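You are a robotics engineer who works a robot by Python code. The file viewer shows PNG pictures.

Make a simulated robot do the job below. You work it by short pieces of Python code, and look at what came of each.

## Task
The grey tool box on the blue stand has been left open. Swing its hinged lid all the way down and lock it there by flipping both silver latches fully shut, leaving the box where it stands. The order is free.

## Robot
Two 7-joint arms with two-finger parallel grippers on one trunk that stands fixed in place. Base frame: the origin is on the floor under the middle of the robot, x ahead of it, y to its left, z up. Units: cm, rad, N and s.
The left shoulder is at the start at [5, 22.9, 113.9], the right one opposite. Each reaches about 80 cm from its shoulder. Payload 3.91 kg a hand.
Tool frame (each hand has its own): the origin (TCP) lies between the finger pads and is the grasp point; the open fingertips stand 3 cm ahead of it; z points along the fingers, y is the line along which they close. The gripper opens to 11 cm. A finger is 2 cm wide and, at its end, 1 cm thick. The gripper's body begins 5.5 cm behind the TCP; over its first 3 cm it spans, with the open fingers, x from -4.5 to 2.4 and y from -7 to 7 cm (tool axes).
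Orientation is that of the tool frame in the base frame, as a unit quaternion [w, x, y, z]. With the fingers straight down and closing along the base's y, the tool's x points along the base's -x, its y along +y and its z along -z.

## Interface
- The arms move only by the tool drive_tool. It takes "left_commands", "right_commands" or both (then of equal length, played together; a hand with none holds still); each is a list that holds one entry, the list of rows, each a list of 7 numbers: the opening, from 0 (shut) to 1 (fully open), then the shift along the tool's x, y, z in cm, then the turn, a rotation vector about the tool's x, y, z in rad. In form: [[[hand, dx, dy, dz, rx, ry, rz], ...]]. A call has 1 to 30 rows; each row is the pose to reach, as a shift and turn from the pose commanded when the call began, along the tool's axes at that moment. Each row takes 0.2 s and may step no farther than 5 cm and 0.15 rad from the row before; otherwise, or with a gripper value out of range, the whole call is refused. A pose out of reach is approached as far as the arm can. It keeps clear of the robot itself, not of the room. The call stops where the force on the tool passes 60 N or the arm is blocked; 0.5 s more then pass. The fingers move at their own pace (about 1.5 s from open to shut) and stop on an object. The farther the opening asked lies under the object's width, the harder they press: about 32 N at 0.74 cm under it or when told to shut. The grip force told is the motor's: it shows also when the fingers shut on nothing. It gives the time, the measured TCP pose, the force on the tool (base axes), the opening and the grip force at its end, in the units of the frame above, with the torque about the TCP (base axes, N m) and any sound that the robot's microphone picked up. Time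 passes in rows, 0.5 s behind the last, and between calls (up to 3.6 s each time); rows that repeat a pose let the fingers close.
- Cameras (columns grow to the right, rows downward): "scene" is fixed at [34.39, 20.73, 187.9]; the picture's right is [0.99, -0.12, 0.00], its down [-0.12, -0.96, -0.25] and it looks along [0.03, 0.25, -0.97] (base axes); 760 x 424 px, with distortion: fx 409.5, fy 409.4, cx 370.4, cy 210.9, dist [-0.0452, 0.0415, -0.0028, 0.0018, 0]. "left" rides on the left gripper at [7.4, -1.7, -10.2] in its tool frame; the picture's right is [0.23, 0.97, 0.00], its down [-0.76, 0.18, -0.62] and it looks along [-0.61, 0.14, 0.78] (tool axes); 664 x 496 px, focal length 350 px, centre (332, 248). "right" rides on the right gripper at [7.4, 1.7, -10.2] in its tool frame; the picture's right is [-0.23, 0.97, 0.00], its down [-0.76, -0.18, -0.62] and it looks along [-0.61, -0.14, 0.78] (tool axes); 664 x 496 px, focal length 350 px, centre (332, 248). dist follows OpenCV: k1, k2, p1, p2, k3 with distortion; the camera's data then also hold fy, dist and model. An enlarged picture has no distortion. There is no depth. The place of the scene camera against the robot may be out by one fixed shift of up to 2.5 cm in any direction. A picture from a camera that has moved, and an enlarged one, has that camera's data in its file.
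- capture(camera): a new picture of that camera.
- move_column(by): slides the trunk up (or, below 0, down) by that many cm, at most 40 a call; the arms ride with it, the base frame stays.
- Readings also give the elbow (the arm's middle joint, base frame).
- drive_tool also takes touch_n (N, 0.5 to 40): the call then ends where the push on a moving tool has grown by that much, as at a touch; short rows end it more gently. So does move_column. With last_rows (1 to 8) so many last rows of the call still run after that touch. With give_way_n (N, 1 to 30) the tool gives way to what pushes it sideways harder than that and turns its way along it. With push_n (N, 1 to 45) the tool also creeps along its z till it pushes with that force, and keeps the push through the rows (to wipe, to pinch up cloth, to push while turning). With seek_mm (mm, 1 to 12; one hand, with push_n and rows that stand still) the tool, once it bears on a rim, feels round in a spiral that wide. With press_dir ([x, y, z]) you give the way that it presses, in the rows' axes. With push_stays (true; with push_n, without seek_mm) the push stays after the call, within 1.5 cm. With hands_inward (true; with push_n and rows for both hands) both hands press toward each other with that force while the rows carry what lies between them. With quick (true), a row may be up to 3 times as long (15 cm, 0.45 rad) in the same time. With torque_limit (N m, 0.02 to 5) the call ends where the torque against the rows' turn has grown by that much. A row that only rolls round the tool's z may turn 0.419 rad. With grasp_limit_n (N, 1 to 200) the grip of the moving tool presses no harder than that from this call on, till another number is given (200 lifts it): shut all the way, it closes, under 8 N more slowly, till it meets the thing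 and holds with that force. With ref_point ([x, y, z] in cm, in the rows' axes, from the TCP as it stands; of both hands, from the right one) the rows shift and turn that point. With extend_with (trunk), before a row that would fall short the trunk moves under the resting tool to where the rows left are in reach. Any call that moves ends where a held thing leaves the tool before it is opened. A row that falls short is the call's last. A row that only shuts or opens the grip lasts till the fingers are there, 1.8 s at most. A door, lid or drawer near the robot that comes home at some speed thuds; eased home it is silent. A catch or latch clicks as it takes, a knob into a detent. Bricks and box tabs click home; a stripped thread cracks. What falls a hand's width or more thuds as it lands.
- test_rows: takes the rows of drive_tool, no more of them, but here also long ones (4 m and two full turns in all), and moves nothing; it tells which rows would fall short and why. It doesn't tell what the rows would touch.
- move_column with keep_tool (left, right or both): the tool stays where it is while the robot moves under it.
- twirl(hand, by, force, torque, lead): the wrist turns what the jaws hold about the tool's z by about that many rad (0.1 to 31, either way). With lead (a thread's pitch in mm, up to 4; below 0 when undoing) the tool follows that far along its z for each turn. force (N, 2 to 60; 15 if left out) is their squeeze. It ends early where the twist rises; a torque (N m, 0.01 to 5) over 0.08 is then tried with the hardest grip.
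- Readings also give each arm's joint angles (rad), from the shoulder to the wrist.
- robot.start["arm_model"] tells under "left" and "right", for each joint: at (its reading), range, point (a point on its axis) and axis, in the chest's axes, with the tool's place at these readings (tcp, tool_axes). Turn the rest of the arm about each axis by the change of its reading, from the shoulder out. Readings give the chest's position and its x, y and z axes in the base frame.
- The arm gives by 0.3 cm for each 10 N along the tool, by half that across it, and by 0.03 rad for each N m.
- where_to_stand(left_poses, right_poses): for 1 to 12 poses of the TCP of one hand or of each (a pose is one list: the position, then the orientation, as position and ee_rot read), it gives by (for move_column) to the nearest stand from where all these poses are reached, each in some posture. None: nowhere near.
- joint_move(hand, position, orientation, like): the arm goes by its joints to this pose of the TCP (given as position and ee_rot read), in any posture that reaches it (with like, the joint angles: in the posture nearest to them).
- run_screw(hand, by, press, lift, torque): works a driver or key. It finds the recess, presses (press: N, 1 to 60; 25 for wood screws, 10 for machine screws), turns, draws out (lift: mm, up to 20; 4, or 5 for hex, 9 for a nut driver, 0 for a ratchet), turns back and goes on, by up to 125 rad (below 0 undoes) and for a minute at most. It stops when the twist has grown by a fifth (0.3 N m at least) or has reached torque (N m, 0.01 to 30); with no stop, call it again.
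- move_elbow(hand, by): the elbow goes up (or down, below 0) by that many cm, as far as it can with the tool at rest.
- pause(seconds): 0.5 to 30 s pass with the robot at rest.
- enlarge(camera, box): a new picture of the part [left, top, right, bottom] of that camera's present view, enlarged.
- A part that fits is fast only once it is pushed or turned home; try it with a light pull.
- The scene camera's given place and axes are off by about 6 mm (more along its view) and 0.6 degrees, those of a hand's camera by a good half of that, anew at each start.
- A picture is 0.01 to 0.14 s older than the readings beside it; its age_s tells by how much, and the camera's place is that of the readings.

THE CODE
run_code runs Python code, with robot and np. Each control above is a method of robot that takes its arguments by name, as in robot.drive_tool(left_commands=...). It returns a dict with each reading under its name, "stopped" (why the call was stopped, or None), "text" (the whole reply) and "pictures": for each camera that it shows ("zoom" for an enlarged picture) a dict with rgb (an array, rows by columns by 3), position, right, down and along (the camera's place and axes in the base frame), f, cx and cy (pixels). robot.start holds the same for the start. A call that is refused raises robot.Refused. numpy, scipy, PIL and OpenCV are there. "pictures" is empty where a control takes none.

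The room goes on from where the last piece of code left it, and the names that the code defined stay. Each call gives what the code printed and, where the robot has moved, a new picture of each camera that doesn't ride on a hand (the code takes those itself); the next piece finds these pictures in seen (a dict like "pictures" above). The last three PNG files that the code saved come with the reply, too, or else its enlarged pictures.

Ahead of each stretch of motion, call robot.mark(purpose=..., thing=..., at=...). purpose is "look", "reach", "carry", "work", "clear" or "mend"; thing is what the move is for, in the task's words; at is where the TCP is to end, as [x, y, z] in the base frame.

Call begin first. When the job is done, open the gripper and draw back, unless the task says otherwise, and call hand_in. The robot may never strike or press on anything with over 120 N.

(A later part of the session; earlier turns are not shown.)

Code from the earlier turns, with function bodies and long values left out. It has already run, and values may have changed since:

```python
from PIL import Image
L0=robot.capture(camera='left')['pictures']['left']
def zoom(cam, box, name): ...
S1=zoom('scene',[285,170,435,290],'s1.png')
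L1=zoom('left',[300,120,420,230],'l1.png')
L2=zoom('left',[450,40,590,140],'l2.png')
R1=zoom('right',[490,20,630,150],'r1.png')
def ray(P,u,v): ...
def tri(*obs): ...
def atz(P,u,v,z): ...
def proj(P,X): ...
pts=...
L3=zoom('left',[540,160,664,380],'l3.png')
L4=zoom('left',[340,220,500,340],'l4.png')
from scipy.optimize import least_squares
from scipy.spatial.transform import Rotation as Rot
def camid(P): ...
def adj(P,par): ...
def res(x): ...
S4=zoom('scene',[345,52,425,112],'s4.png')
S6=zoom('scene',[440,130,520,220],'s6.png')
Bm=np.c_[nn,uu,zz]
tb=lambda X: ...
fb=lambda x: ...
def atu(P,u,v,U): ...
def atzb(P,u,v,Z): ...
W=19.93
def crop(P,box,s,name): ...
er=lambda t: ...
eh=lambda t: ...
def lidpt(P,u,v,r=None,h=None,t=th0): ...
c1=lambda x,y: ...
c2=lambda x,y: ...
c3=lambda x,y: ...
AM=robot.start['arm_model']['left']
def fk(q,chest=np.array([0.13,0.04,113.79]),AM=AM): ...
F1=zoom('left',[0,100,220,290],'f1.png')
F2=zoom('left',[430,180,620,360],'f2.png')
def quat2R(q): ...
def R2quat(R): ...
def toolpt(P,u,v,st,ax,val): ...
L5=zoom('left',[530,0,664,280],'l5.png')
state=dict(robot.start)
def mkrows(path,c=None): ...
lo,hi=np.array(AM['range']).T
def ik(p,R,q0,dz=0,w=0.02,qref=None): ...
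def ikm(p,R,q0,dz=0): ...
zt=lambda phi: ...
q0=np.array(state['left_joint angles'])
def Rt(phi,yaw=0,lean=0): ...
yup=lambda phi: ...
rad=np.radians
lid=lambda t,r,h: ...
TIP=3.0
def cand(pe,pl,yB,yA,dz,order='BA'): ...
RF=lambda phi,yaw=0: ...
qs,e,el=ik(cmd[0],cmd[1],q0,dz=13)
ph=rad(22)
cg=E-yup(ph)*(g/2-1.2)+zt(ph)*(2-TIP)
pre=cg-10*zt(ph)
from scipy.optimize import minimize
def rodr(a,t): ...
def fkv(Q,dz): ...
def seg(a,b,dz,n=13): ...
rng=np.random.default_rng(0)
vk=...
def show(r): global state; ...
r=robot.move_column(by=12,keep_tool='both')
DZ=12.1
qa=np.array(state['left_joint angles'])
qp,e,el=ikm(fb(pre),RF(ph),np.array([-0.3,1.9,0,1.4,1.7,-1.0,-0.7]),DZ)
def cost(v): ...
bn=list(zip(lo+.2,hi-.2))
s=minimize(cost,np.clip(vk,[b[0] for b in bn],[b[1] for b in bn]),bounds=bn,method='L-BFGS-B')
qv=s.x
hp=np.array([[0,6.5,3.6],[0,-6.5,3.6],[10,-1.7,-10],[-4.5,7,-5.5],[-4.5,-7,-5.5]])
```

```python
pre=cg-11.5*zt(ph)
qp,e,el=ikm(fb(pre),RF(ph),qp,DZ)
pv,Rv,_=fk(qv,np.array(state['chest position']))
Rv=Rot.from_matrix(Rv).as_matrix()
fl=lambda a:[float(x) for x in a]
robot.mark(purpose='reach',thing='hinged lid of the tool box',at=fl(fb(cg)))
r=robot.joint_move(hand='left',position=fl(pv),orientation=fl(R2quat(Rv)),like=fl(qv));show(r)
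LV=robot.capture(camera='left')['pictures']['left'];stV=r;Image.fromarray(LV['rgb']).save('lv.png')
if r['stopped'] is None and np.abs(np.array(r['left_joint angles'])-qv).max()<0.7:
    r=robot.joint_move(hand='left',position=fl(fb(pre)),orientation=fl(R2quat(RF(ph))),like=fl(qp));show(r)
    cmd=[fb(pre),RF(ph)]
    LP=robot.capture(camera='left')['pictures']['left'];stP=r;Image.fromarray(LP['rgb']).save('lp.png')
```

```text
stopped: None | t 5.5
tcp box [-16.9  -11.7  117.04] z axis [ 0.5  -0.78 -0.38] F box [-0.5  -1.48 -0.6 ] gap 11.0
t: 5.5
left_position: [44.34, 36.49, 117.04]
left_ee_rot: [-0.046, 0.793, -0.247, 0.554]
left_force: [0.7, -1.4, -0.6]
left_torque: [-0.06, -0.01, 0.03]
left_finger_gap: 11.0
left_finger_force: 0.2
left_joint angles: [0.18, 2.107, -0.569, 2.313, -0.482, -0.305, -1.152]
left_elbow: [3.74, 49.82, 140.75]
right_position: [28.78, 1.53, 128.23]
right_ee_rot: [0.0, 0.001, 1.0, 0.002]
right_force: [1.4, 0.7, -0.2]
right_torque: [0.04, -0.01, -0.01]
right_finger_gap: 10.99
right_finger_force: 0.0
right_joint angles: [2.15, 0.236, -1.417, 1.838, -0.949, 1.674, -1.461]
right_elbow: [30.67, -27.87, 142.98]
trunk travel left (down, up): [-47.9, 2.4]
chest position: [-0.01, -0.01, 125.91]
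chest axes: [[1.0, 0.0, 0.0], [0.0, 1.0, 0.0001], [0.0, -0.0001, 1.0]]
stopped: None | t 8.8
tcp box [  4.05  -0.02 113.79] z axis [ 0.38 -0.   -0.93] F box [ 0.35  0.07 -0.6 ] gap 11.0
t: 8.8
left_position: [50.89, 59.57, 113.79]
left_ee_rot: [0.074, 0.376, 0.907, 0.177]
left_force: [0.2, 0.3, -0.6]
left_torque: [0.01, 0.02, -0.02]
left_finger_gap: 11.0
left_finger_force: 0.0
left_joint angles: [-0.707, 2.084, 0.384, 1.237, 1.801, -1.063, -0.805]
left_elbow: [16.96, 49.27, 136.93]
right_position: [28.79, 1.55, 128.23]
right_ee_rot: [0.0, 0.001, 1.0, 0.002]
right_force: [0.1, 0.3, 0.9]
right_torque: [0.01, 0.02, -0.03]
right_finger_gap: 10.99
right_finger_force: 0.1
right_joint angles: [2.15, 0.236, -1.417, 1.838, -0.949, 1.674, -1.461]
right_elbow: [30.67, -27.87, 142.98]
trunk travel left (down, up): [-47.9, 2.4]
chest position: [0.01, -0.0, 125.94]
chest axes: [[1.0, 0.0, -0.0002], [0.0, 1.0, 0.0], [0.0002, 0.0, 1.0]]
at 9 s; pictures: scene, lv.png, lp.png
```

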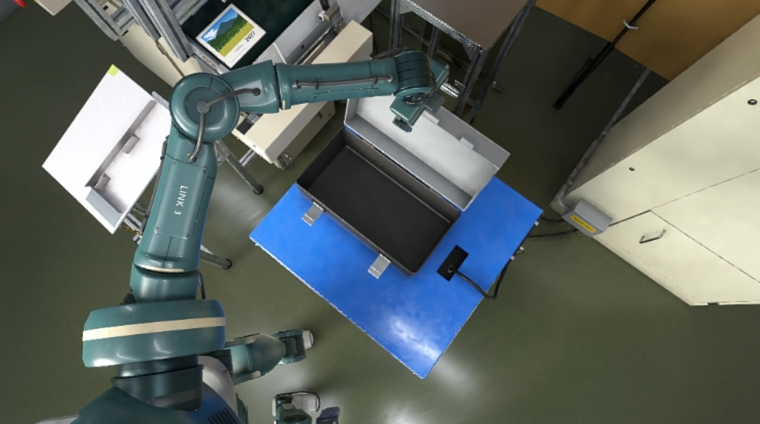

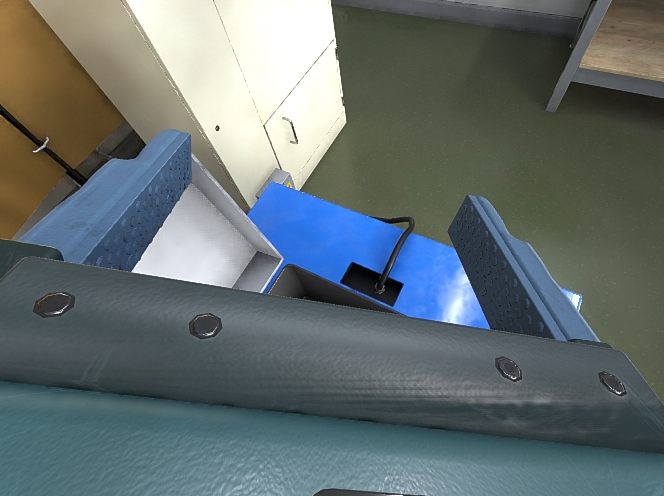

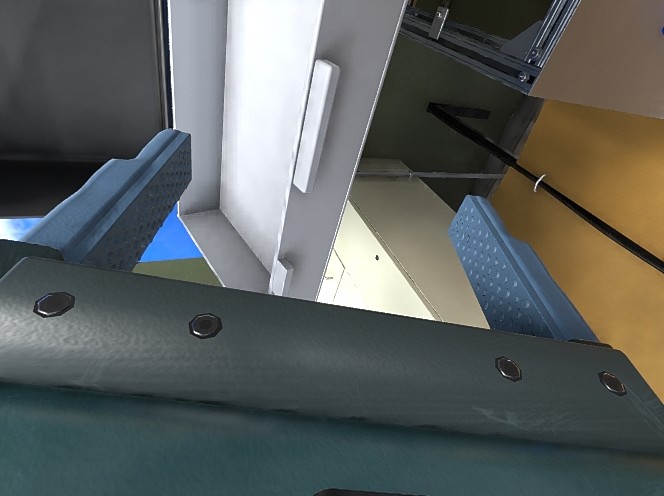

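```python
from PIL import ImageDraw
def overlay(P,segs,name,s=1,ptsl=()):
    im=Image.fromarray(P['rgb']);im=im.resize((im.width*s,im.height*s),Image.BICUBIC);d=ImageDraw.Draw(im)
    for a,b in segs:
        X=[fb(x) for x in np.linspace(a,b,40)]
        X=[x for x in X if (x-P['position'])@P['along']>2]
        if len(X)>1: d.line([tuple((proj(P,x))*s) for x in X],fill=(255,0,0),width=1)
    for x in ptsl:
        u,v=proj(P,fb(x))*s;d.ellipse([u-2,v-2,u+2,v+2],fill=(0,255,0))
    im.save(name)
U_=lambda u:np.array([0,u,0.])
def lidsegs(t):
    S=[]
    for r_,h_ in[(20.85,0),(20.85,5.4),(0.4,0)]: S.append((lid(t,r_,h_)+U_(-W),lid(t,r_,h_)+U_(W)))
    for u in(-W,W): S+= [(lid(t,0.4,0)+U_(u),lid(t,20.85,0)+U_(u)),(lid(t,20.85,5.4)+U_(u),lid(t,20.85,0)+U_(u))]
    for r_,h_ in[(22.05,.2),(22.05,.8)]: S.append((lid(t,r_,h_)+U_(-3.5),lid(t,r_,h_)+U_(3.5)))
    return S
overlay(LP,lidsegs(rad(106.3)),'o.png',2)
overlay(LV,lidsegs(rad(106.3)),'o2.png',2)
```

```text
at 9 s; pictures: o.png, o2.png
```

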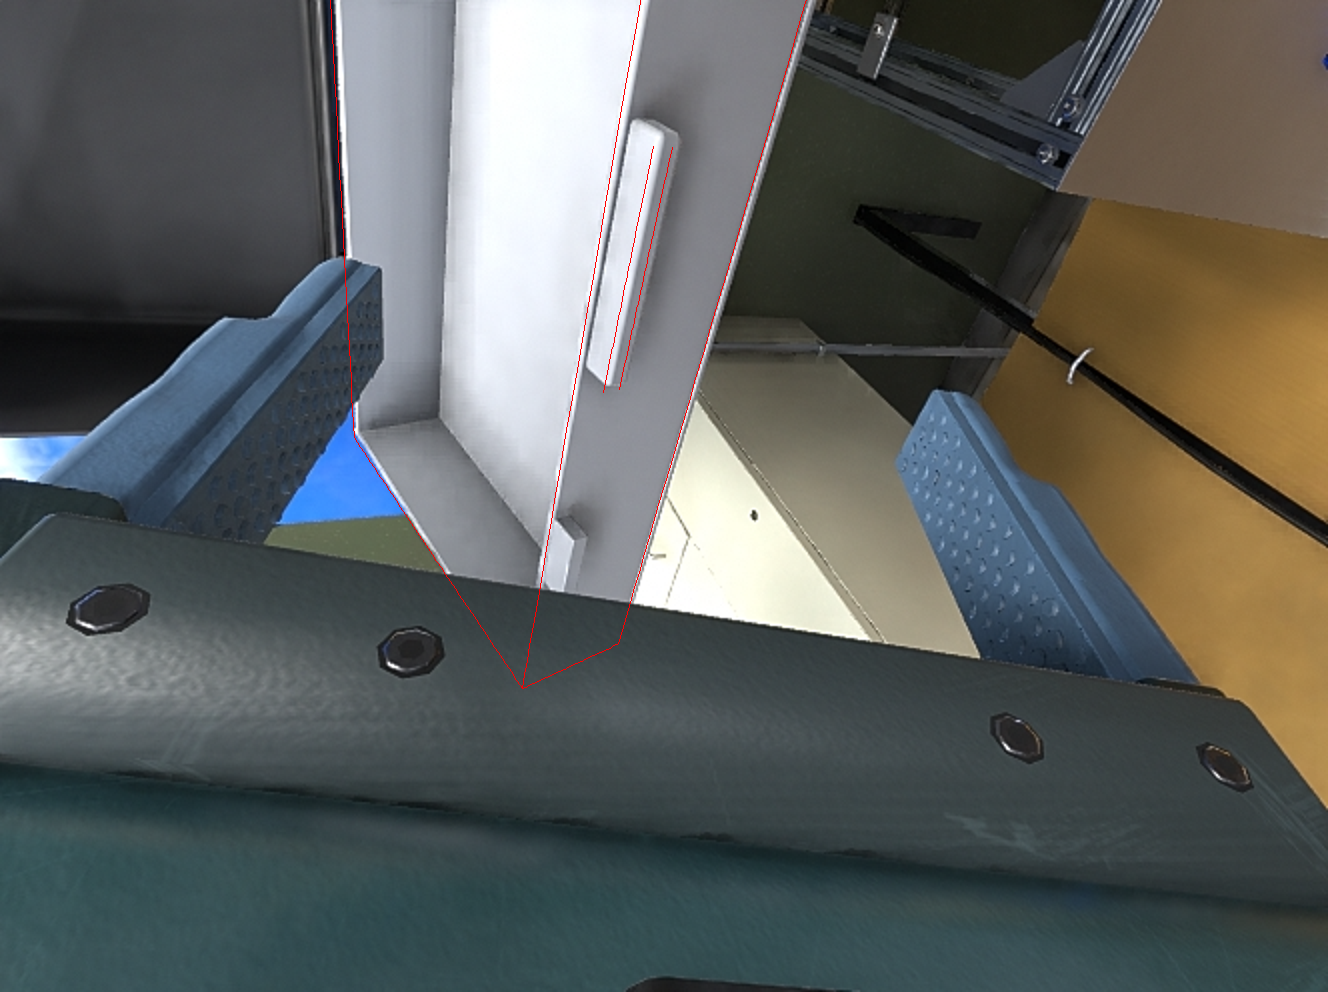

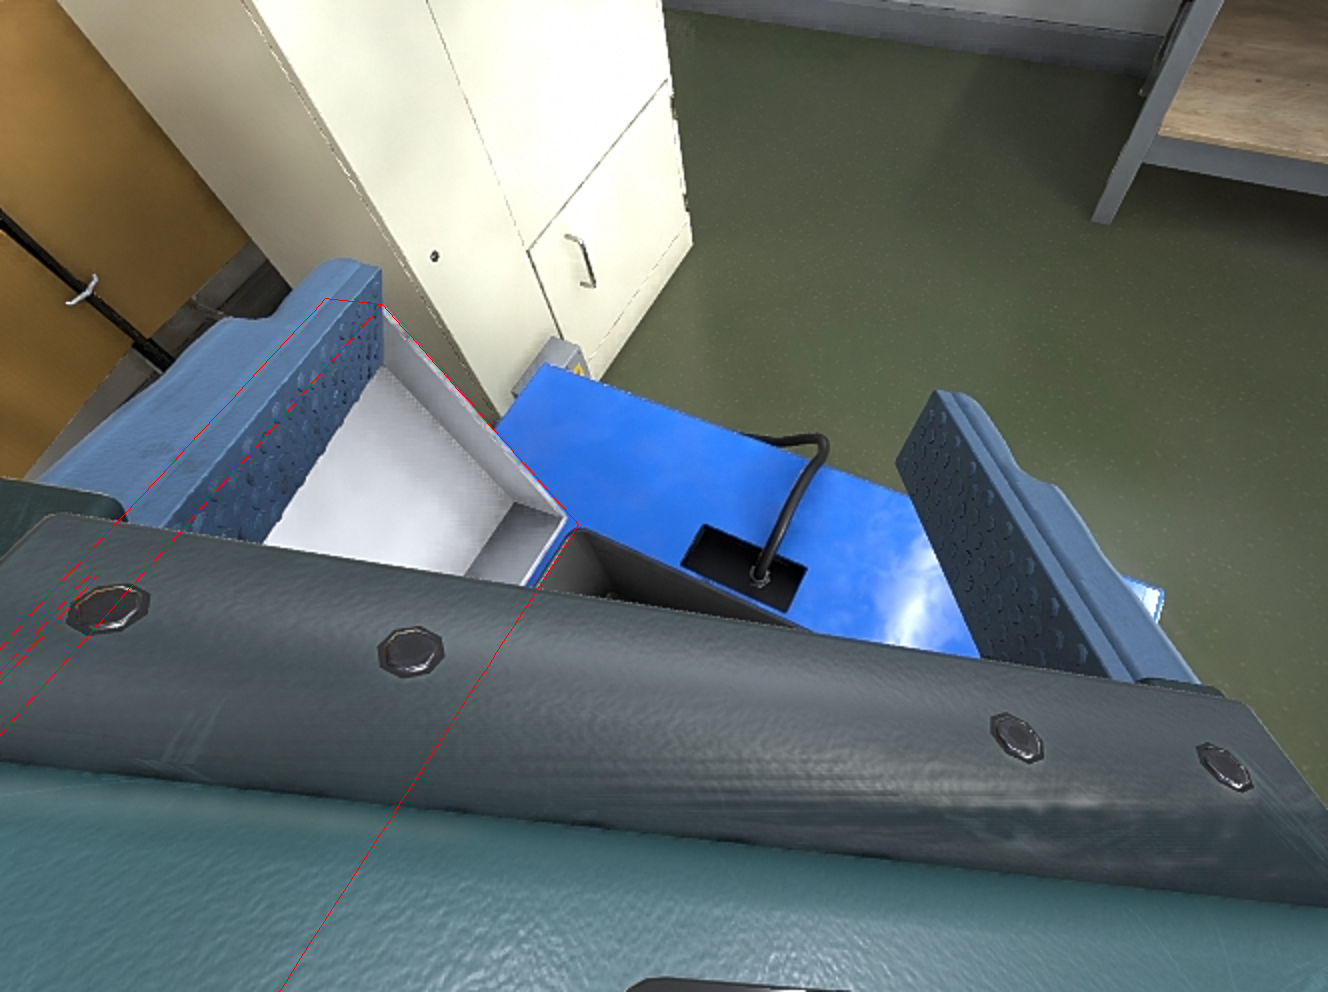

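```python
from scipy.interpolate import PchipInterpolator as PC
def drive(path,**kw):
    global cmd
    r=robot.drive_tool(left_commands=[mkrows(path)],**kw)
    if r['stopped'] is None: cmd=[path[-1][1].copy(),path[-1][2].copy()]
    else: cmd=[np.array(r['left_position'],float),quat2R(r['left_ee_rot'])]
    show(r);return r
def hand(name):
    P=robot.capture(camera='left')['pictures']['left'];P['st']=state;Image.fromarray(P['rgb']).save(name);return P
# key poses of the swing: lid angle -> tcp, tilt, gap
keys=[]
for t,p,g,d in [(109,22,6.4,2.0),(106.3,22,6.4,2.0),(97,22,6.4,2.1),(88,22,6.4,2.3),(78,22,6.4,2.5)]:
    a=rad(p);keys.append((t,*(lid(rad(t),20.85,5.4)-yup(a)*g/2+zt(a)*(d-TIP)),p,g))
for t,p,g,d in [(60,26,6.6,3.7),(50,31,7.0,3.5),(40,36.5,7.4,3.2),(30,42,7.8,2.8),(20,47,8,2.3)]:
    a=rad(p);keys.append((t,*(lid(rad(t),22.05,0.2)+yup(a)*g/2+zt(a)*(d-TIP)),p,g))
K=np.array(keys)[::-1];sw=PC(K[:,0],K[:,1:])
def swp(t):
    v=sw(t);return (float(sw(max(t-8,20))[4])/11,fb(v[:3]),RF(rad(v[3])))
ease=lambda n:(1-np.cos(np.linspace(0,np.pi,n+1)[1:]))/2
g0=swp(109)
down=[(g0[0],cmd[0]+(g0[1]-cmd[0])*s,g0[2]) for s in ease(8)]
a=rad(55);endp=(8/11,fb(lid(0,22.05,0.2)+yup(a)*4+zt(a)*(1-TIP)),RF(a))
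test=[down[-1]]+[swp(t) for t in (97,88,78,70,60,50,40,30,20)]+[endp]
R=RF(rad(58))
for U in (11.2,-11.2):
    for n,z in [(-28.5,82),(-26,78.5),(-26,83),(-23.2,85.3),(-27,86)]:
        test.append((0,fb(np.array([n,U,z]))-R[:,2]*TIP,R))
tt=robot.test_rows(left_commands=[mkrows(test)])['text'];print(tt)
print(robot.test_rows(left_commands=[mkrows(test[:11]+test[16:]+test[11:16])])['text'])
print(K)
robot.mark(purpose='reach',thing='hinged lid of the tool box',at=fl(g0[1]))
r=drive(down)
LG=hand('lg.png')
if r['stopped'] is None and np.linalg.norm(r['left_force'])<5:
    robot.mark(purpose='work',thing='hinged lid of the tool box',at=fl(endp[1]))
    r=drive([swp(109-11*s) for s in ease(6)])
    LG2=hand('lg2.png');overlay(LG2,lidsegs(rad(98)),'lg2.png',1)
```

```text
every row is in reach
every row is in reach
[[ 20.   -18.44   0.    95.63  47.     8.  ]
 [ 30.   -16.23   0.    98.46  42.     7.8 ]
 [ 40.   -13.67   0.   100.87  36.5    7.4 ]
 [ 50.   -10.76   0.   102.89  31.     7.  ]
 [ 60.    -7.58   0.   104.51  26.     6.6 ]
 [ 78.    -2.21   0.   105.28  22.     6.4 ]
 [ 88.     1.44   0.   104.98  22.     6.4 ]
 [ 97.     4.6    0.   104.17  22.     6.4 ]
 [106.3    7.69   0.   102.72  22.     6.4 ]
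 [109.     8.55   0.   102.18  22.     6.4 ]]
stopped: None | t 10.8
tcp box [  8.59  -0.06 102.13] z axis [ 0.37 -0.   -0.93] F box [ 0.07 -0.07  0.4 ] gap 6.4
t: 10.8
left_position: [54.13, 62.75, 102.13]
left_ee_rot: [0.074, 0.376, 0.907, 0.176]
left_force: [0.1, 0.0, 0.4]
left_torque: [0.0, -0.01, -0.06]
left_finger_gap: 6.4
left_finger_force: 0.0
left_joint angles: [-1.161, 2.239, 0.337, 0.916, 2.182, -0.757, -1.012]
left_elbow: [23.81, 46.66, 132.0]
right_position: [28.76, 1.57, 128.25]
right_ee_rot: [0.0, 0.001, 1.0, 0.002]
right_force: [0.3, 0.9, 0.8]
right_torque: [0.02, 0.0, 0.01]
right_finger_gap: 10.99
right_finger_force: 0.1
right_joint angles: [2.15, 0.234, -1.417, 1.838, -0.949, 1.674, -1.461]
right_elbow: [30.67, -27.87, 142.98]
left joints allow a turn about the tool's z of: [1.92, -4.189]
trunk travel left (down, up): [-47.9, 2.4]
chest position: [-0.02, 0.01, 125.93]
chest axes: [[1.0, 0.0, 0.0001], [0.0, 1.0, -0.0001], [-0.0001, 0.0001, 1.0]]
stopped: None | t 12.2
tcp box [  4.95  -0.02 104.1 ] z axis [ 0.38 -0.   -0.93] F box [ 1.41 -1.13  1.  ] gap 6.44
t: 12.2
left_position: [51.53, 60.21, 104.1]
left_ee_rot: [0.075, 0.376, 0.907, 0.177]
left_force: [1.8, 0.2, 1.0]
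left_torque: [0.03, -0.03, 0.03]
left_finger_gap: 6.44
left_finger_force: 1.1
left_joint angles: [-0.913, 2.206, 0.178, 1.192, 2.032, -0.723, -0.827]
left_elbow: [21.02, 47.24, 135.93]
right_position: [28.78, 1.54, 128.23]
right_ee_rot: [0.0, 0.001, 1.0, 0.002]
right_force: [-0.7, -0.3, 0.2]
right_torque: [0.03, 0.0, -0.03]
right_finger_gap: 10.99
right_finger_force: 0.1
right_joint angles: [2.149, 0.234, -1.417, 1.838, -0.949, 1.674, -1.461]
right_elbow: [30.67, -27.87, 142.98]
left joints allow a turn about the tool's z of: [2.269, -4.189]
trunk travel left (down, up): [-47.9, 2.4]
chest position: [-0.0, -0.01, 125.93]
chest axes: [[1.0, 0.0, -0.0001], [0.0, 1.0, 0.0001], [0.0001, -0.0001, 1.0]]
at 12 s; pictures: scene, lg.png, lg2.png
```

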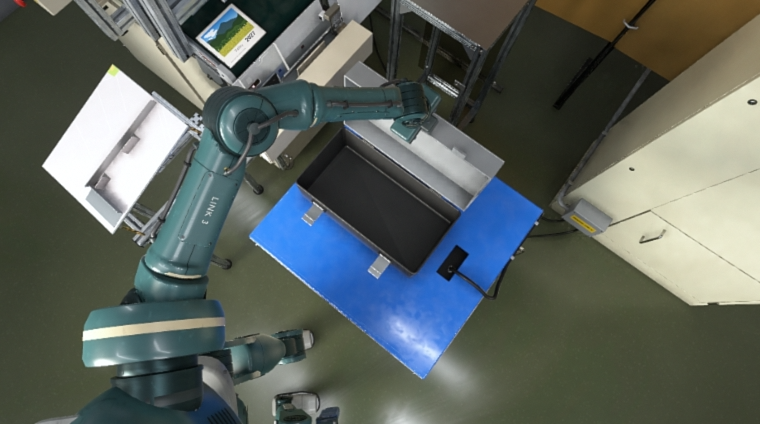

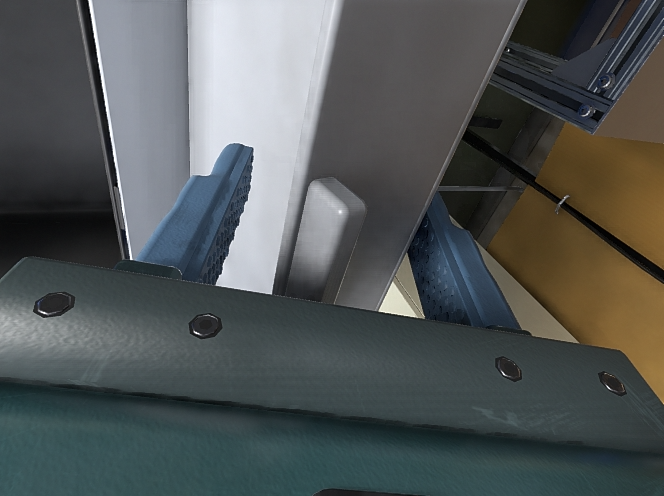

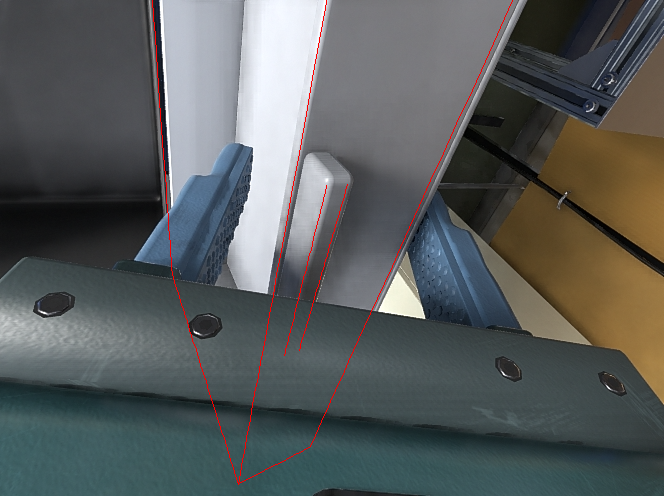

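```python
def prof(n,k=3):
    v=np.minimum(1,np.minimum(np.arange(1,n+1),np.arange(n,0,-1))/k);return np.cumsum(v)/v.sum()
path=[swp(98-(98-22)*s) for s in prof(20)]
print(robot.test_rows(left_commands=[mkrows(path)])['text'])
robot.mark(purpose='work',thing='hinged lid of the tool box',at=fl(endp[1]))
r=drive(path)
LH=hand('lh.png')
def boxsegs(dn=0,dz=0):
    o=np.array([dn,0,dz]);S=[(np.array([-20.8,-W,84.35]),np.array([-20.8,W,84.35])),(np.array([-20.8,-W,73.8]),np.array([-20.8,W,73.8]))]
    for s in(-1,1):
        a,b=9.56*s,12.88*s
        S+=[(np.array([-26.56,a,80.75]),np.array([-26.56,b,80.75])),(np.array([-26.56,a,80.75]),np.array([-21.4,a,80.75])),(np.array([-26.56,b,80.75]),np.array([-21.4,b,80.75])),(np.array([-21.3,a,81.75]),np.array([-21.3,b,81.75]))]
    return [(a+o,b+o) for a,b in S]
overlay(LH,lidsegs(rad(22))+boxsegs(),'o.png',2)
```

```text
every row is in reach
stopped: None | t 16.6
tcp box [-18.04   0.01  96.19] z axis [ 0.72  0.   -0.7 ] F box [-0.92  0.21 -2.4 ] gap 7.99
t: 16.6
left_position: [35.25, 43.97, 96.19]
left_ee_rot: [0.149, 0.35, 0.852, 0.361]
left_force: [-0.8, -0.5, -2.4]
left_torque: [0.04, 0.02, 0.0]
left_finger_gap: 7.99
left_finger_force: 1.5
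left_joint angles: [-0.89, 1.946, 0.044, 2.293, 0.286, -1.23, 0.796]
left_elbow: [15.16, 51.79, 131.44]
right_position: [28.78, 1.56, 128.24]
right_ee_rot: [0.0, 0.001, 1.0, 0.002]
right_force: [0.2, -0.9, 0.6]
right_torque: [-0.01, 0.02, 0.02]
right_finger_gap: 10.99
right_finger_force: 0.1
right_joint angles: [2.15, 0.234, -1.417, 1.836, -0.949, 1.674, -1.461]
right_elbow: [30.67, -27.87, 142.98]
left joints allow a turn about the tool's z of: [4.363, -2.443]
trunk travel left (down, up): [-47.9, 2.4]
chest position: [-0.01, 0.01, 125.9]
chest axes: [[1.0, 0.0, 0.0], [0.0, 1.0, -0.0001], [0.0, 0.0001, 1.0]]
at 17 s; pictures: scene, lh.png, o.png
```

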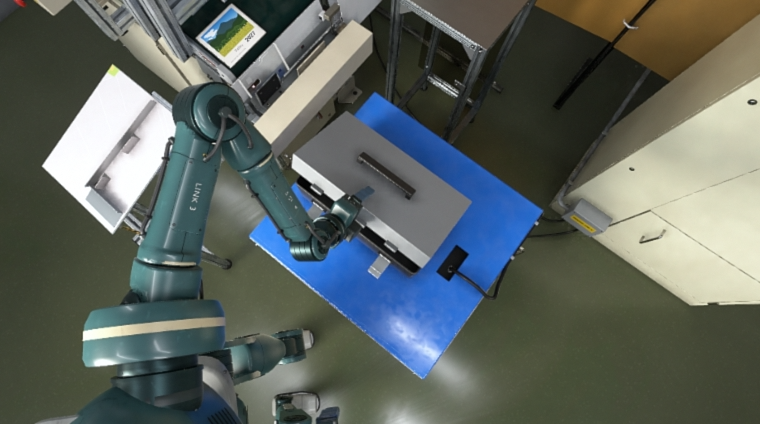

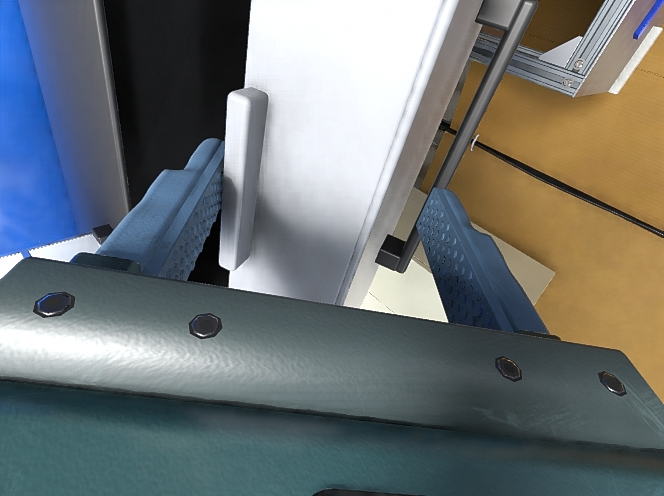

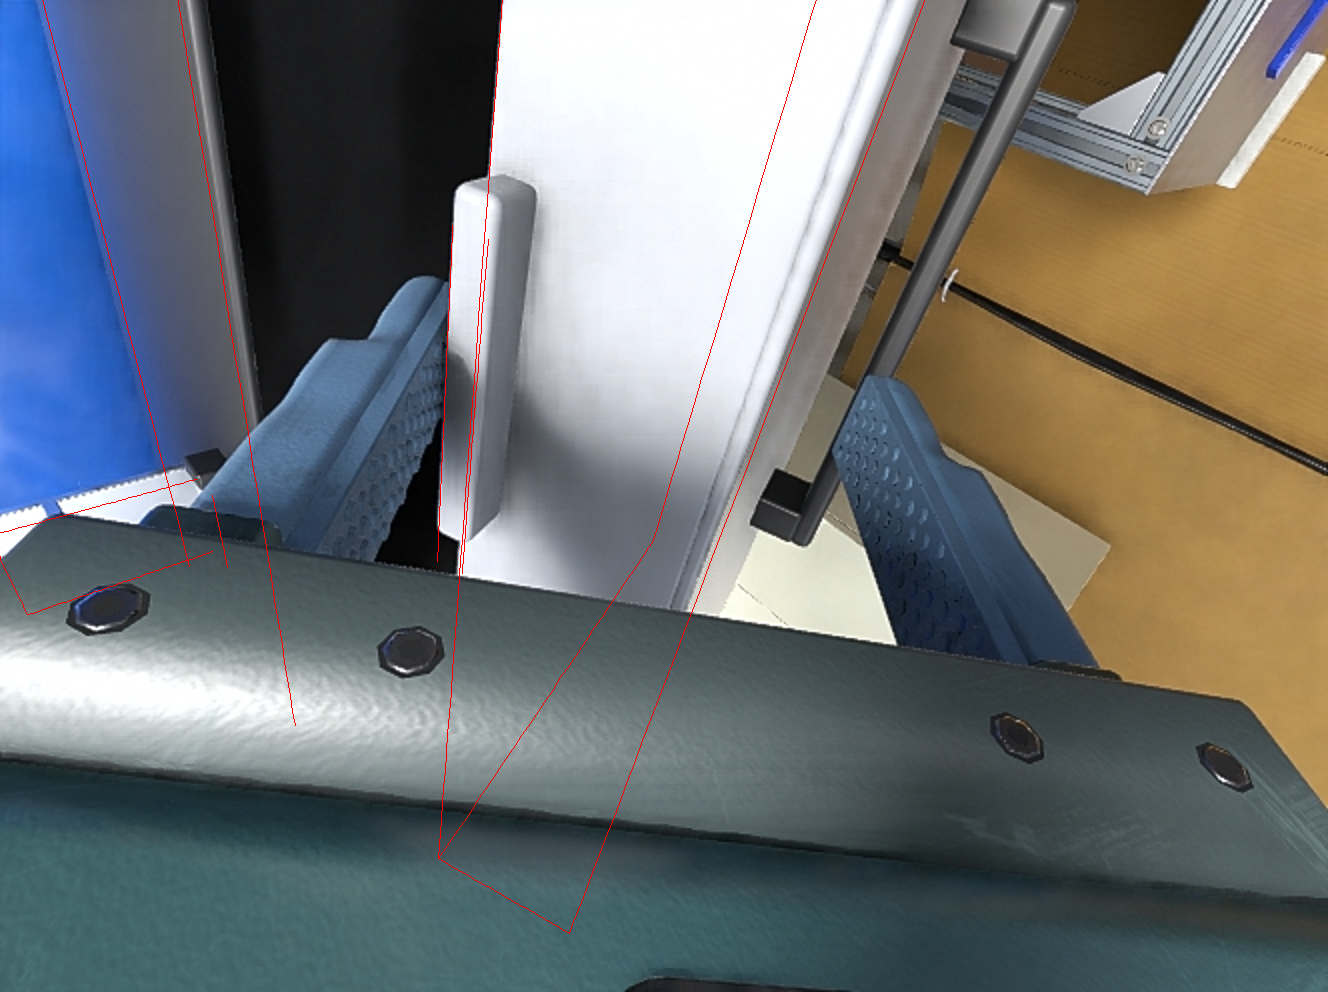

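```python
H1=zoom('left',[150,70,310,290],'h1.png');H1['st']=state
H2=zoom('left',[390,170,510,270],'h2.png');H2['st']=state
H3=zoom('scene',[290,160,430,285],'h3.png')
```

```text
h1.png {'f': 790.1, 'cx': 562.0, 'cy': 401.3} (496, 664, 3)
h2.png {'f': 1738.3, 'cx': -253.3, 'cy': 386.9} (496, 664, 3)
h3.png {'f': 1375.0, 'cx': 415.3, 'cy': 171.1} (422, 760, 3)
at 17 s; pictures: h1.png, h2.png, h3.png
```

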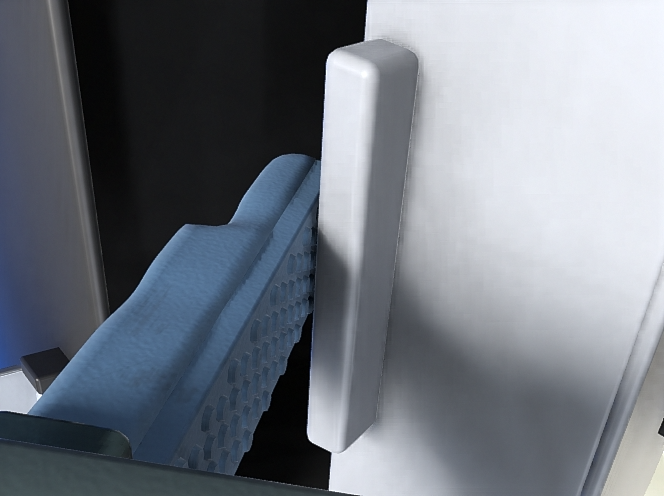

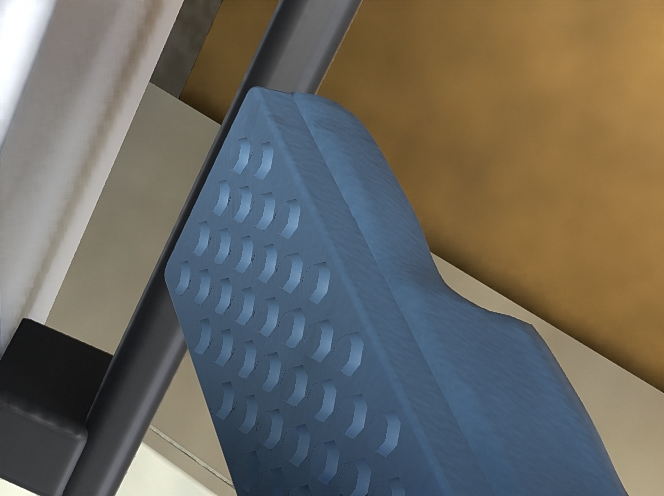

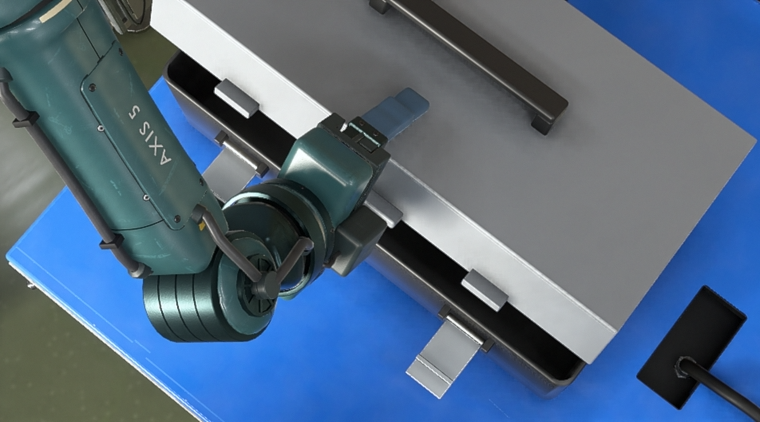

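```python
H4=zoom('left',[0,190,140,290],'h4.png');H4['st']=state
crop(LG,(200,130,380,250),6,'c1.png')
crop(LP,(160,40,360,240),5,'c2.png')
```

```text
h4.png {'f': 1662.2, 'cx': 1574.6, 'cy': 285.9} (496, 664, 3)
at 17 s; pictures: h4.png, c1.png, c2.png
```

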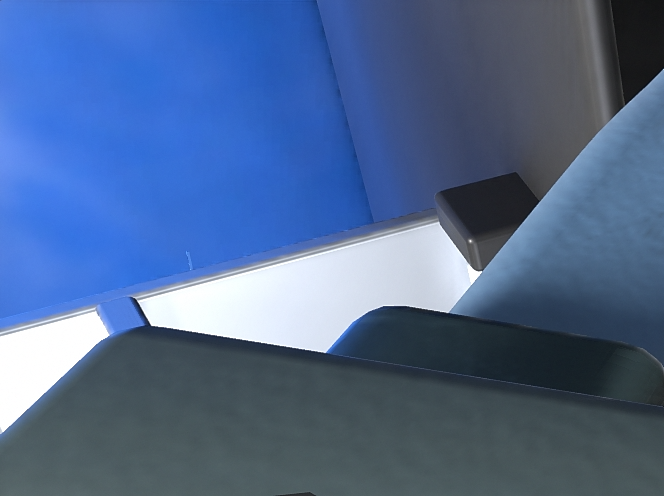

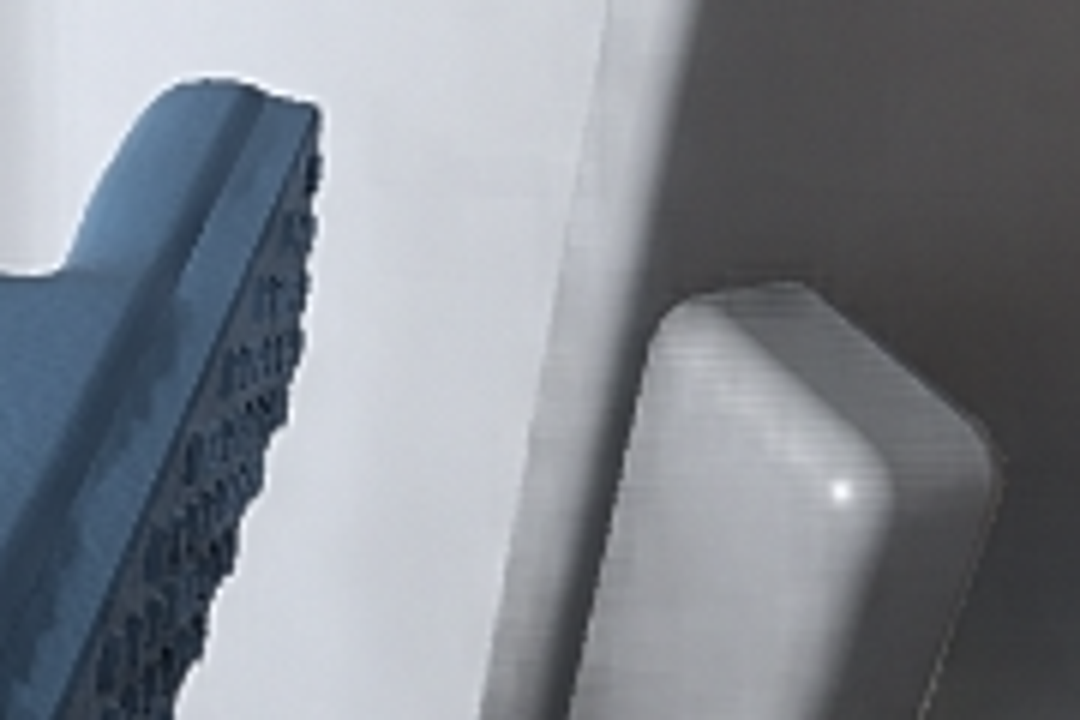

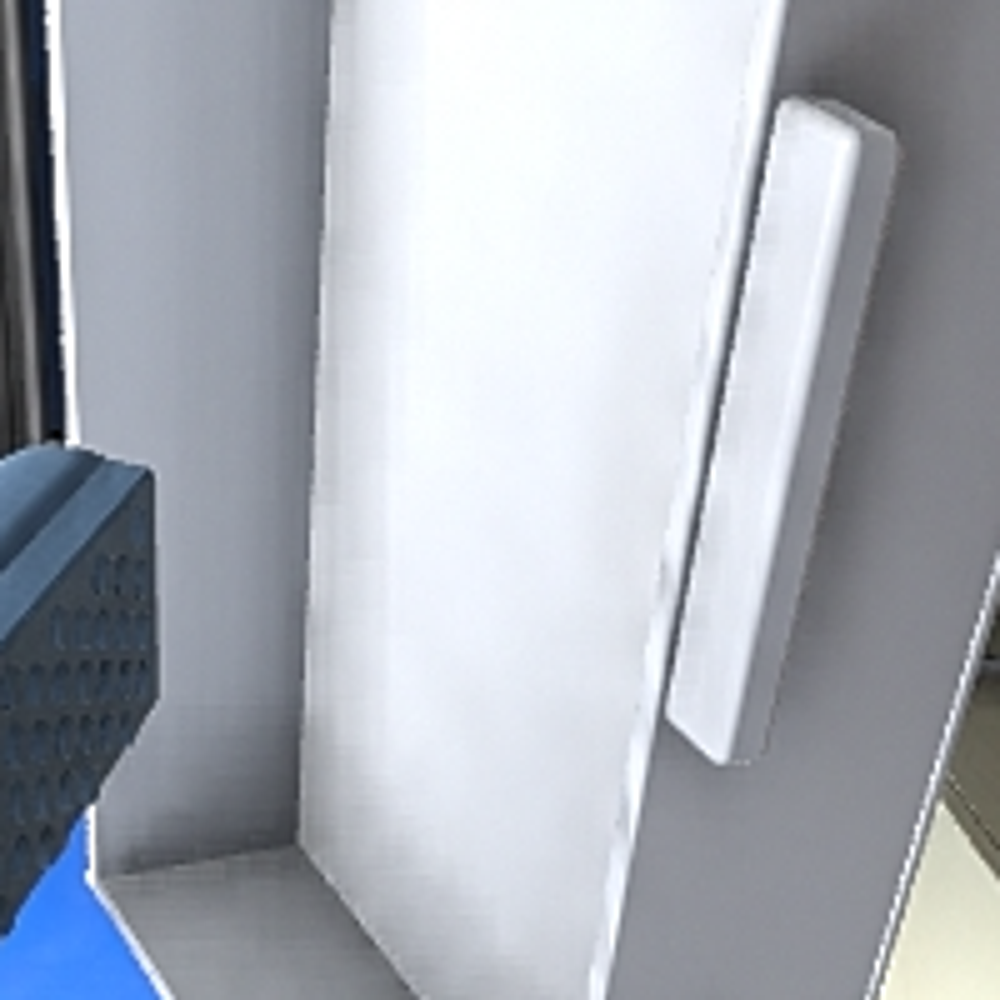

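```python
for P in (L0,L1,L2,L3,L4,L5,F1,F2): P['st']=robot.start
LP['st']=stP;LV['st']=stV
prior=dict(n0=(0,1),u0=(0,1),yaw=(0,.02),hz=(84.5,1),rw=(20.85,.5),rb=(0.4,.2),hr=(0.05,.1),ht=(5.4,.3),W=(19.93,.5),rt=(1.2,.2),t0=(.2,.2),t1=(.8,.2),tw=(3.5,.2),a0=(rad(106.3),.03),a1=(rad(22),.03),
 pn=(-21.3,.5),pz=(-2.75,.5),ll=(5.25,.3),lo=(1.0,.3),lu=(11.22,.3),lw=(1.66,.1),fz=(3,.4),fw=(1,.1),fy=(0.1,.15),tz=(73.8,1),rz=(-.1,.2))
for c,(sp,sr) in dict(s=(1.5,.007),l=(.25,.004),r=(.25,.004)).items():
    for i in range(3): prior[f'{c}p{i}']=(0,sp);prior[f'{c}r{i}']=(0,sr)
def camc(P,m):
    c='l' if 'st' in P else ('s' if P['position'][2]>180 else 'r')
    t=np.array([m[f'{c}p{i}'] for i in range(3)]);w=np.array([m[f'{c}r{i}'] for i in range(3)])
    if c=='l':
        R=quat2R(P['st']['left_ee_rot']);t=R@t;w=R@w
    R=Rot.from_rotvec(w).as_matrix();Q=dict(P);Q['position']=P['position']+t
    for k in('right','down','along'):Q[k]=R@P[k]
    return Q
def bx(m,n,u,z):
    c,s=np.cos(m['yaw']),np.sin(m['yaw']);return fb([m['n0']+c*n-s*u,m['u0']+s*n+c*u,m['hz']+z])
def ld(m,a,r,u,h):
    v=er(m[a])*r+eh(m[a])*h;return bx(m,v[0],u,v[2])
def fg(m,st,sx,sy,dy=0):
    return np.array(st['left_position'])+quat2R(st['left_ee_rot'])@[sx*m['fw'],sy*(st['left_finger_gap']/2+m['fy']+dy),m['fz']]
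OB=[];LN=[]
def add(f,obs,w=1.5):
    for P,u,v in obs: OB.append((f,P,u,v,w))
for nm,s,e in [('A_%s_out',-1,1),('A_%s_in',-1,-1),('B_%s_out',1,1),('B_%s_in',1,-1)]:
    add(lambda m,s=s,e=e:bx(m,m['pn']-m['ll'],s*(m['lu']+e*m['lw']),m['pz']-m['lo']),pts[nm%'tip'])
    add(lambda m,s=s,e=e:bx(m,m['pn'],s*(m['lu']+e*m['lw']),m['pz']),pts[nm%'pin'],3)
add(lambda m:ld(m,'a0',m['rb'],-m['W'],m['hr']),pts['lidrearA']+[(LP,177.3,215.5),(LV,284,258.5)])
add(lambda m:ld(m,'a0',m['rb'],m['W'],m['hr']),pts['lidrearB'])
add(lambda m:ld(m,'a0',m['rw'],m['W'],m['hr']),[(S4,159,108)],2);add(lambda m:ld(m,'a0',m['rw'],m['W'],m['ht']),[(S4,257,25)],2)
add(lambda m:ld(m,'a0',m['rw'],-m['W'],m['hr']),[(S6,468,184)],2);add(lambda m:ld(m,'a0',m['rw'],-m['W'],m['ht']),[(S6,522,111)],2)
add(lambda m:ld(m,'a1',m['rw'],-m['W'],m['hr']),[(H3,590,365)]);add(lambda m:ld(m,'a1',m['rw'],-m['W'],m['ht']),[(H3,618,331)]);add(lambda m:ld(m,'a1',m['rb'],-m['W'],m['ht']),[(H3,757,140)])
cp=lambda x,y:(LP,160+x/5,40+y/5);cgp=lambda x,y:(LG,200+x/6,130+y/6)
add(lambda m:ld(m,'a0',m['rw']+m['rt'],m['tw'],m['t0']),[cp(862,135),cgp(895,470),c1(118,128)],2)
add(lambda m:ld(m,'a0',m['rw']+m['rt'],m['tw'],m['t1']),[cp(906,140),cgp(1012,450),c1(160,80)],2)
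add(lambda m:ld(m,'a0',m['rw'],m['tw'],m['t0']),[cp(780,88),cgp(660,290),c1(75,232)],2)
add(lambda m:ld(m,'a0',m['rw']+m['rt'],-m['tw'],m['t0']),[cp(724,769),c1(882,662)],2)
add(lambda m:ld(m,'a0',m['rw'],-m['tw'],m['t0']),[cp(666,718),c1(835,763)],2)
add(lambda m:ld(m,'a1',m['rw']+m['rt'],m['tw'],m['t0']),[(H1,325,51)],3)
add(lambda m:ld(m,'a1',m['rw'],m['tw'],m['t1']),[(H1,421,47)],3)
add(lambda m:ld(m,'a1',m['rw']+m['rt'],-m['tw'],m['t0']),[(H1,306,445)],3)
add(lambda m:ld(m,'a1',m['rw']+m['rt'],-m['tw'],m['t1']),[(H1,341,457)],3)
add(lambda m:ld(m,'a1',m['rw'],-m['tw'],m['t1']),[(H1,377,421)],3)
add(lambda m:fg(m,robot.start,1,-1),[(F1,499,88)],2);add(lambda m:fg(m,robot.start,-1,-1),[(F1,501,208)],2)
add(lambda m:fg(m,robot.start,1,1),[(F2,174,39)],2);add(lambda m:fg(m,robot.start,-1,1),[(F2,118,143)],2)
stH=state
add(lambda m:fg(m,stH,1,1),[(H2,251,84)],3);add(lambda m:fg(m,stH,-1,1),[(H2,163,274)],3)
add(lambda m:fg(m,LG['st'],1,-1),[cgp(320,103)],1)
add(lambda m:fg(m,stH,1,1,0.5),[(H3,408,86)],2);add(lambda m:fg(m,stH,-1,1,0.5),[(H3,432,104)],2)
# lines (along u): function of u
LN+=[(lambda m,u:bx(m,-m['rw']+0.15,u,m['rz']-0.1),P,x,y,w) for P,x,y,w in[(H1,62,20,2),(H1,101,290,2),(H4,607,50,4),(L1,400,249,2),(L1,600,140,2),(L2,300,304,2),(R1,420,193,2),(S1,300,162,1.5)]]
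LN+=[(lambda m,u:bx(m,-m['rw'],u,m['tz']-m['hz']),P,x,y,w) for P,x,y,w in[(H4,318,5,4),(H4,372,215,4),(R1,160,250,3),(L2,250,143,4)]]
LN+=[(lambda m,u:ld(m,'a1',m['rw'],u,m['hr']),H1,x,y,2) for x,y in[(366,10),(329,480)]]
LN+=[(lambda m,u:ld(m,'a0',m['rw'],u,m['ht']),P,x,y,1.5) for P,x,y in[(LP,407,0),(LP,317,300),(LG,526,0),(LG,380,308)]]
def fit():
    ks=list(prior);mu=np.array([prior[k][0] for k in ks]);sg=np.array([prior[k][1] for k in ks])
    def f(x):
        m=dict(zip(ks,mu+x*sg));r=[];cache={}
        def C(P):
            if id(P) not in cache: cache[id(P)]=camc(P,m)
            return cache[id(P)]
        for g,P,u,v,w in OB: r+=list((proj(C(P),g(m))-[u,v])/w)
        for g,P,u,v,w in LN:
            o,d=ray(C(P),u,v);a=g(m,0);e=g(m,1)-a;n=np.cross(e,a-o);r.append(P['f']*(d@n)/np.linalg.norm(n)/w)
        return np.r_[r,x]
    s=least_squares(f,np.zeros(len(ks)),loss='soft_l1')
    m=dict(zip(ks,mu+s.x*sg));sd=np.sqrt(np.diag(np.linalg.inv(s.jac.T@s.jac)))*sg
    print(round(s.cost,1),len(s.fun),'max',np.abs(s.fun).max().round(1));print({k:(round(float(m[k]),3),round(float(e),3)) for k,e in zip(ks,sd)})
    return m
M=fit()
print('tab edge now',tb(ld(M,'a1',M['rw']+M['rt'],0,M['t0'])),'lower tip',tb(fg(M,stH,0,-1)))
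R=quat2R(stH['left_ee_rot']);print('tab in tool',R.T@(ld(M,'a1',M['rw']+M['rt'],0,M['t0'])-stH['left_position']))
M['z']=0
print('shut: tab',tb(ld(M,'z',M['rw']+M['rt'],0,M['t0'])),'wall',tb(bx(M,-M['rw'],0,M['rz'])),'pins',tb(bx(M,M['pn'],M['lu'],M['pz'])),tb(bx(M,M['pn'],-M['lu'],M['pz'])))
```

```text
43.6 186 max 6.9
{'n0': (0.612, 0.098), 'u0': (0.007, 0.059), 'yaw': (-0.002, 0.002), 'hz': (84.369, 0.144), 'rw': (21.076, 0.106), 'rb': (0.365, 0.087), 'hr': (-0.011, 0.081), 'ht': (5.376, 0.105), 'W': (19.972, 0.055), 'rt': (1.26, 0.045), 't0': (0.27, 0.089), 't1': (0.894, 0.088), 'tw': (3.476, 0.025), 'a0': (1.821, 0.006), 'a1': (0.368, 0.005), 'pn': (-21.642, 0.133), 'pz': (-2.639, 0.218), 'll': (5.276, 0.077), 'lo': (1.115, 0.152), 'lu': (11.253, 0.048), 'lw': (1.669, 0.017), 'fz': (3.037, 0.133), 'fw': (0.998, 0.023), 'fy': (0.12, 0.041), 'tz': (72.453, 0.321), 'rz': (-0.063, 0.171), 'sp0': (0.346, 0.382), 'sr0': (0.001, 0.004), 'sp1': (-1.25, 0.41), 'sr1': (-0.006, 0.004), 'sp2': (-1.061, 0.249), 'sr2': (0.003, 0.003), 'lp0': (-0.49, 0.063), 'lr0': (-0.006, 0.002), 'lp1': (-0.072, 0.033), 'lr1': (0.004, 0.002), 'lp2': (0.048, 0.128), 'lr2': (-0.003, 0.002), 'rp0': (-0.111, 0.194), 'rr0': (0.003, 0.003), 'rp1': (0.051, 0.206), 'rr1': (0.0, 0.003), 'rp2': (0.127, 0.242), 'rr2': (-0.003, 0.003)}
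tab edge now [-20.13   0.05  92.65] lower tip [-18.72   0.    91.12]
tab in tool [ 0.05 -4.    0.96]
shut: tab [-21.72   0.05  84.64] wall [-20.46   0.05  84.31] pins [-21.01  11.3   81.73] [-21.05 -11.21  81.73]
at 17 s; pictures: none, as the robot has not moved
```

```python
TIP=3.03
def lowtip(n,z,p,g=8.0,u=0):
    a=rad(p);return (g/11,fb(np.array([n,u,z])+yup(a)*g/2-zt(a)*TIP),RF(a))
p0=float(sw(22)[3]);t0_=tb(cmd[0])-yup(rad(p0))*4+zt(rad(p0))*TIP;print(t0_,p0)
kk=PC([0,1,4,7,11,15],np.array([[t0_[0],t0_[2],p0],[t0_[0]-0.17,t0_[2]-0.42,p0+0.9],[-20.0,88.1,52.3],[-20.8,85.9,57],[-20.85,84.4,58],[-20.85,83.55,58]]))
path=[lowtip(*kk(i)) for i in range(1,16)]
print(robot.test_rows(left_commands=[mkrows(path)])['text'])
robot.mark(purpose='work',thing='hinged lid of the tool box',at=fl(path[-1][1]))
r=drive(path)
LC=hand('lc.png')
C1=zoom('left',[130,60,330,290],'c1.png');C1['st']=state
C2=zoom('scene',[270,110,490,300],'c2.png')
```

```text
[-18.62   0.    91.25] 46.03961904761905
left hand would fall short: row 4, 5, 6, 7, 8, 9, 10, 11, 12, 13, 14, 15 (row 4: joint 1 at its end (1 is at the shoulder); short by 0.7 cm and 0.017 rad; another posture of the arm reaches the last pose; with extend_with the robot looks for a place from which the rows are in reach)
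stopped: None | t 18.0
tcp box [-19.51   0.03  93.64] z axis [ 0.78 -0.   -0.62] F box [-4.17 -0.92 -2.3 ] gap 7.99
t: 18.0
left_position: [34.2, 42.95, 93.64]
left_ee_rot: [0.167, 0.345, 0.832, 0.4]
left_force: [-2.3, -3.6, -2.3]
left_torque: [-0.14, 0.06, -0.01]
left_finger_gap: 7.99
left_finger_force: 2.2
left_joint angles: [-1.162, 2.274, 0.026, 2.276, 0.185, -1.349, 1.248]
left_elbow: [24.35, 46.42, 132.11]
left hand out of reach, approached as far as the arm can: row 4 (row 4: joint 1 at its end (1 is at the shoulder); short by 0.7 cm and 0.017 rad)
right_position: [28.73, 1.58, 128.26]
right_ee_rot: [0.0, 0.001, 1.0, 0.002]
right_force: [-0.6, -0.3, 0.2]
right_torque: [-0.01, 0.01, 0.0]
right_finger_gap: 10.99
right_finger_force: 0.2
right_joint angles: [2.15, 0.234, -1.417, 1.838, -0.949, 1.674, -1.461]
right_elbow: [30.67, -27.87, 142.98]
left joints allow a turn about the tool's z of: [4.363, -1.745]
trunk travel left (down, up): [-47.9, 2.4]
chest position: [-0.05, 0.03, 125.93]
chest axes: [[1.0, 0.0, 0.0004], [0.0, 1.0, -0.0004], [-0.0004, 0.0004, 1.0]]
c1.png {'f': 755.8, 'cx': 552.0, 'cy': 405.4} (496, 664, 3)
c2.png {'f': 903.3, 'cx': 359.0, 'cy': 223.2} (422, 760, 3)
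at 18 s; pictures: scene, lc.png, c1.png, c2.png
```

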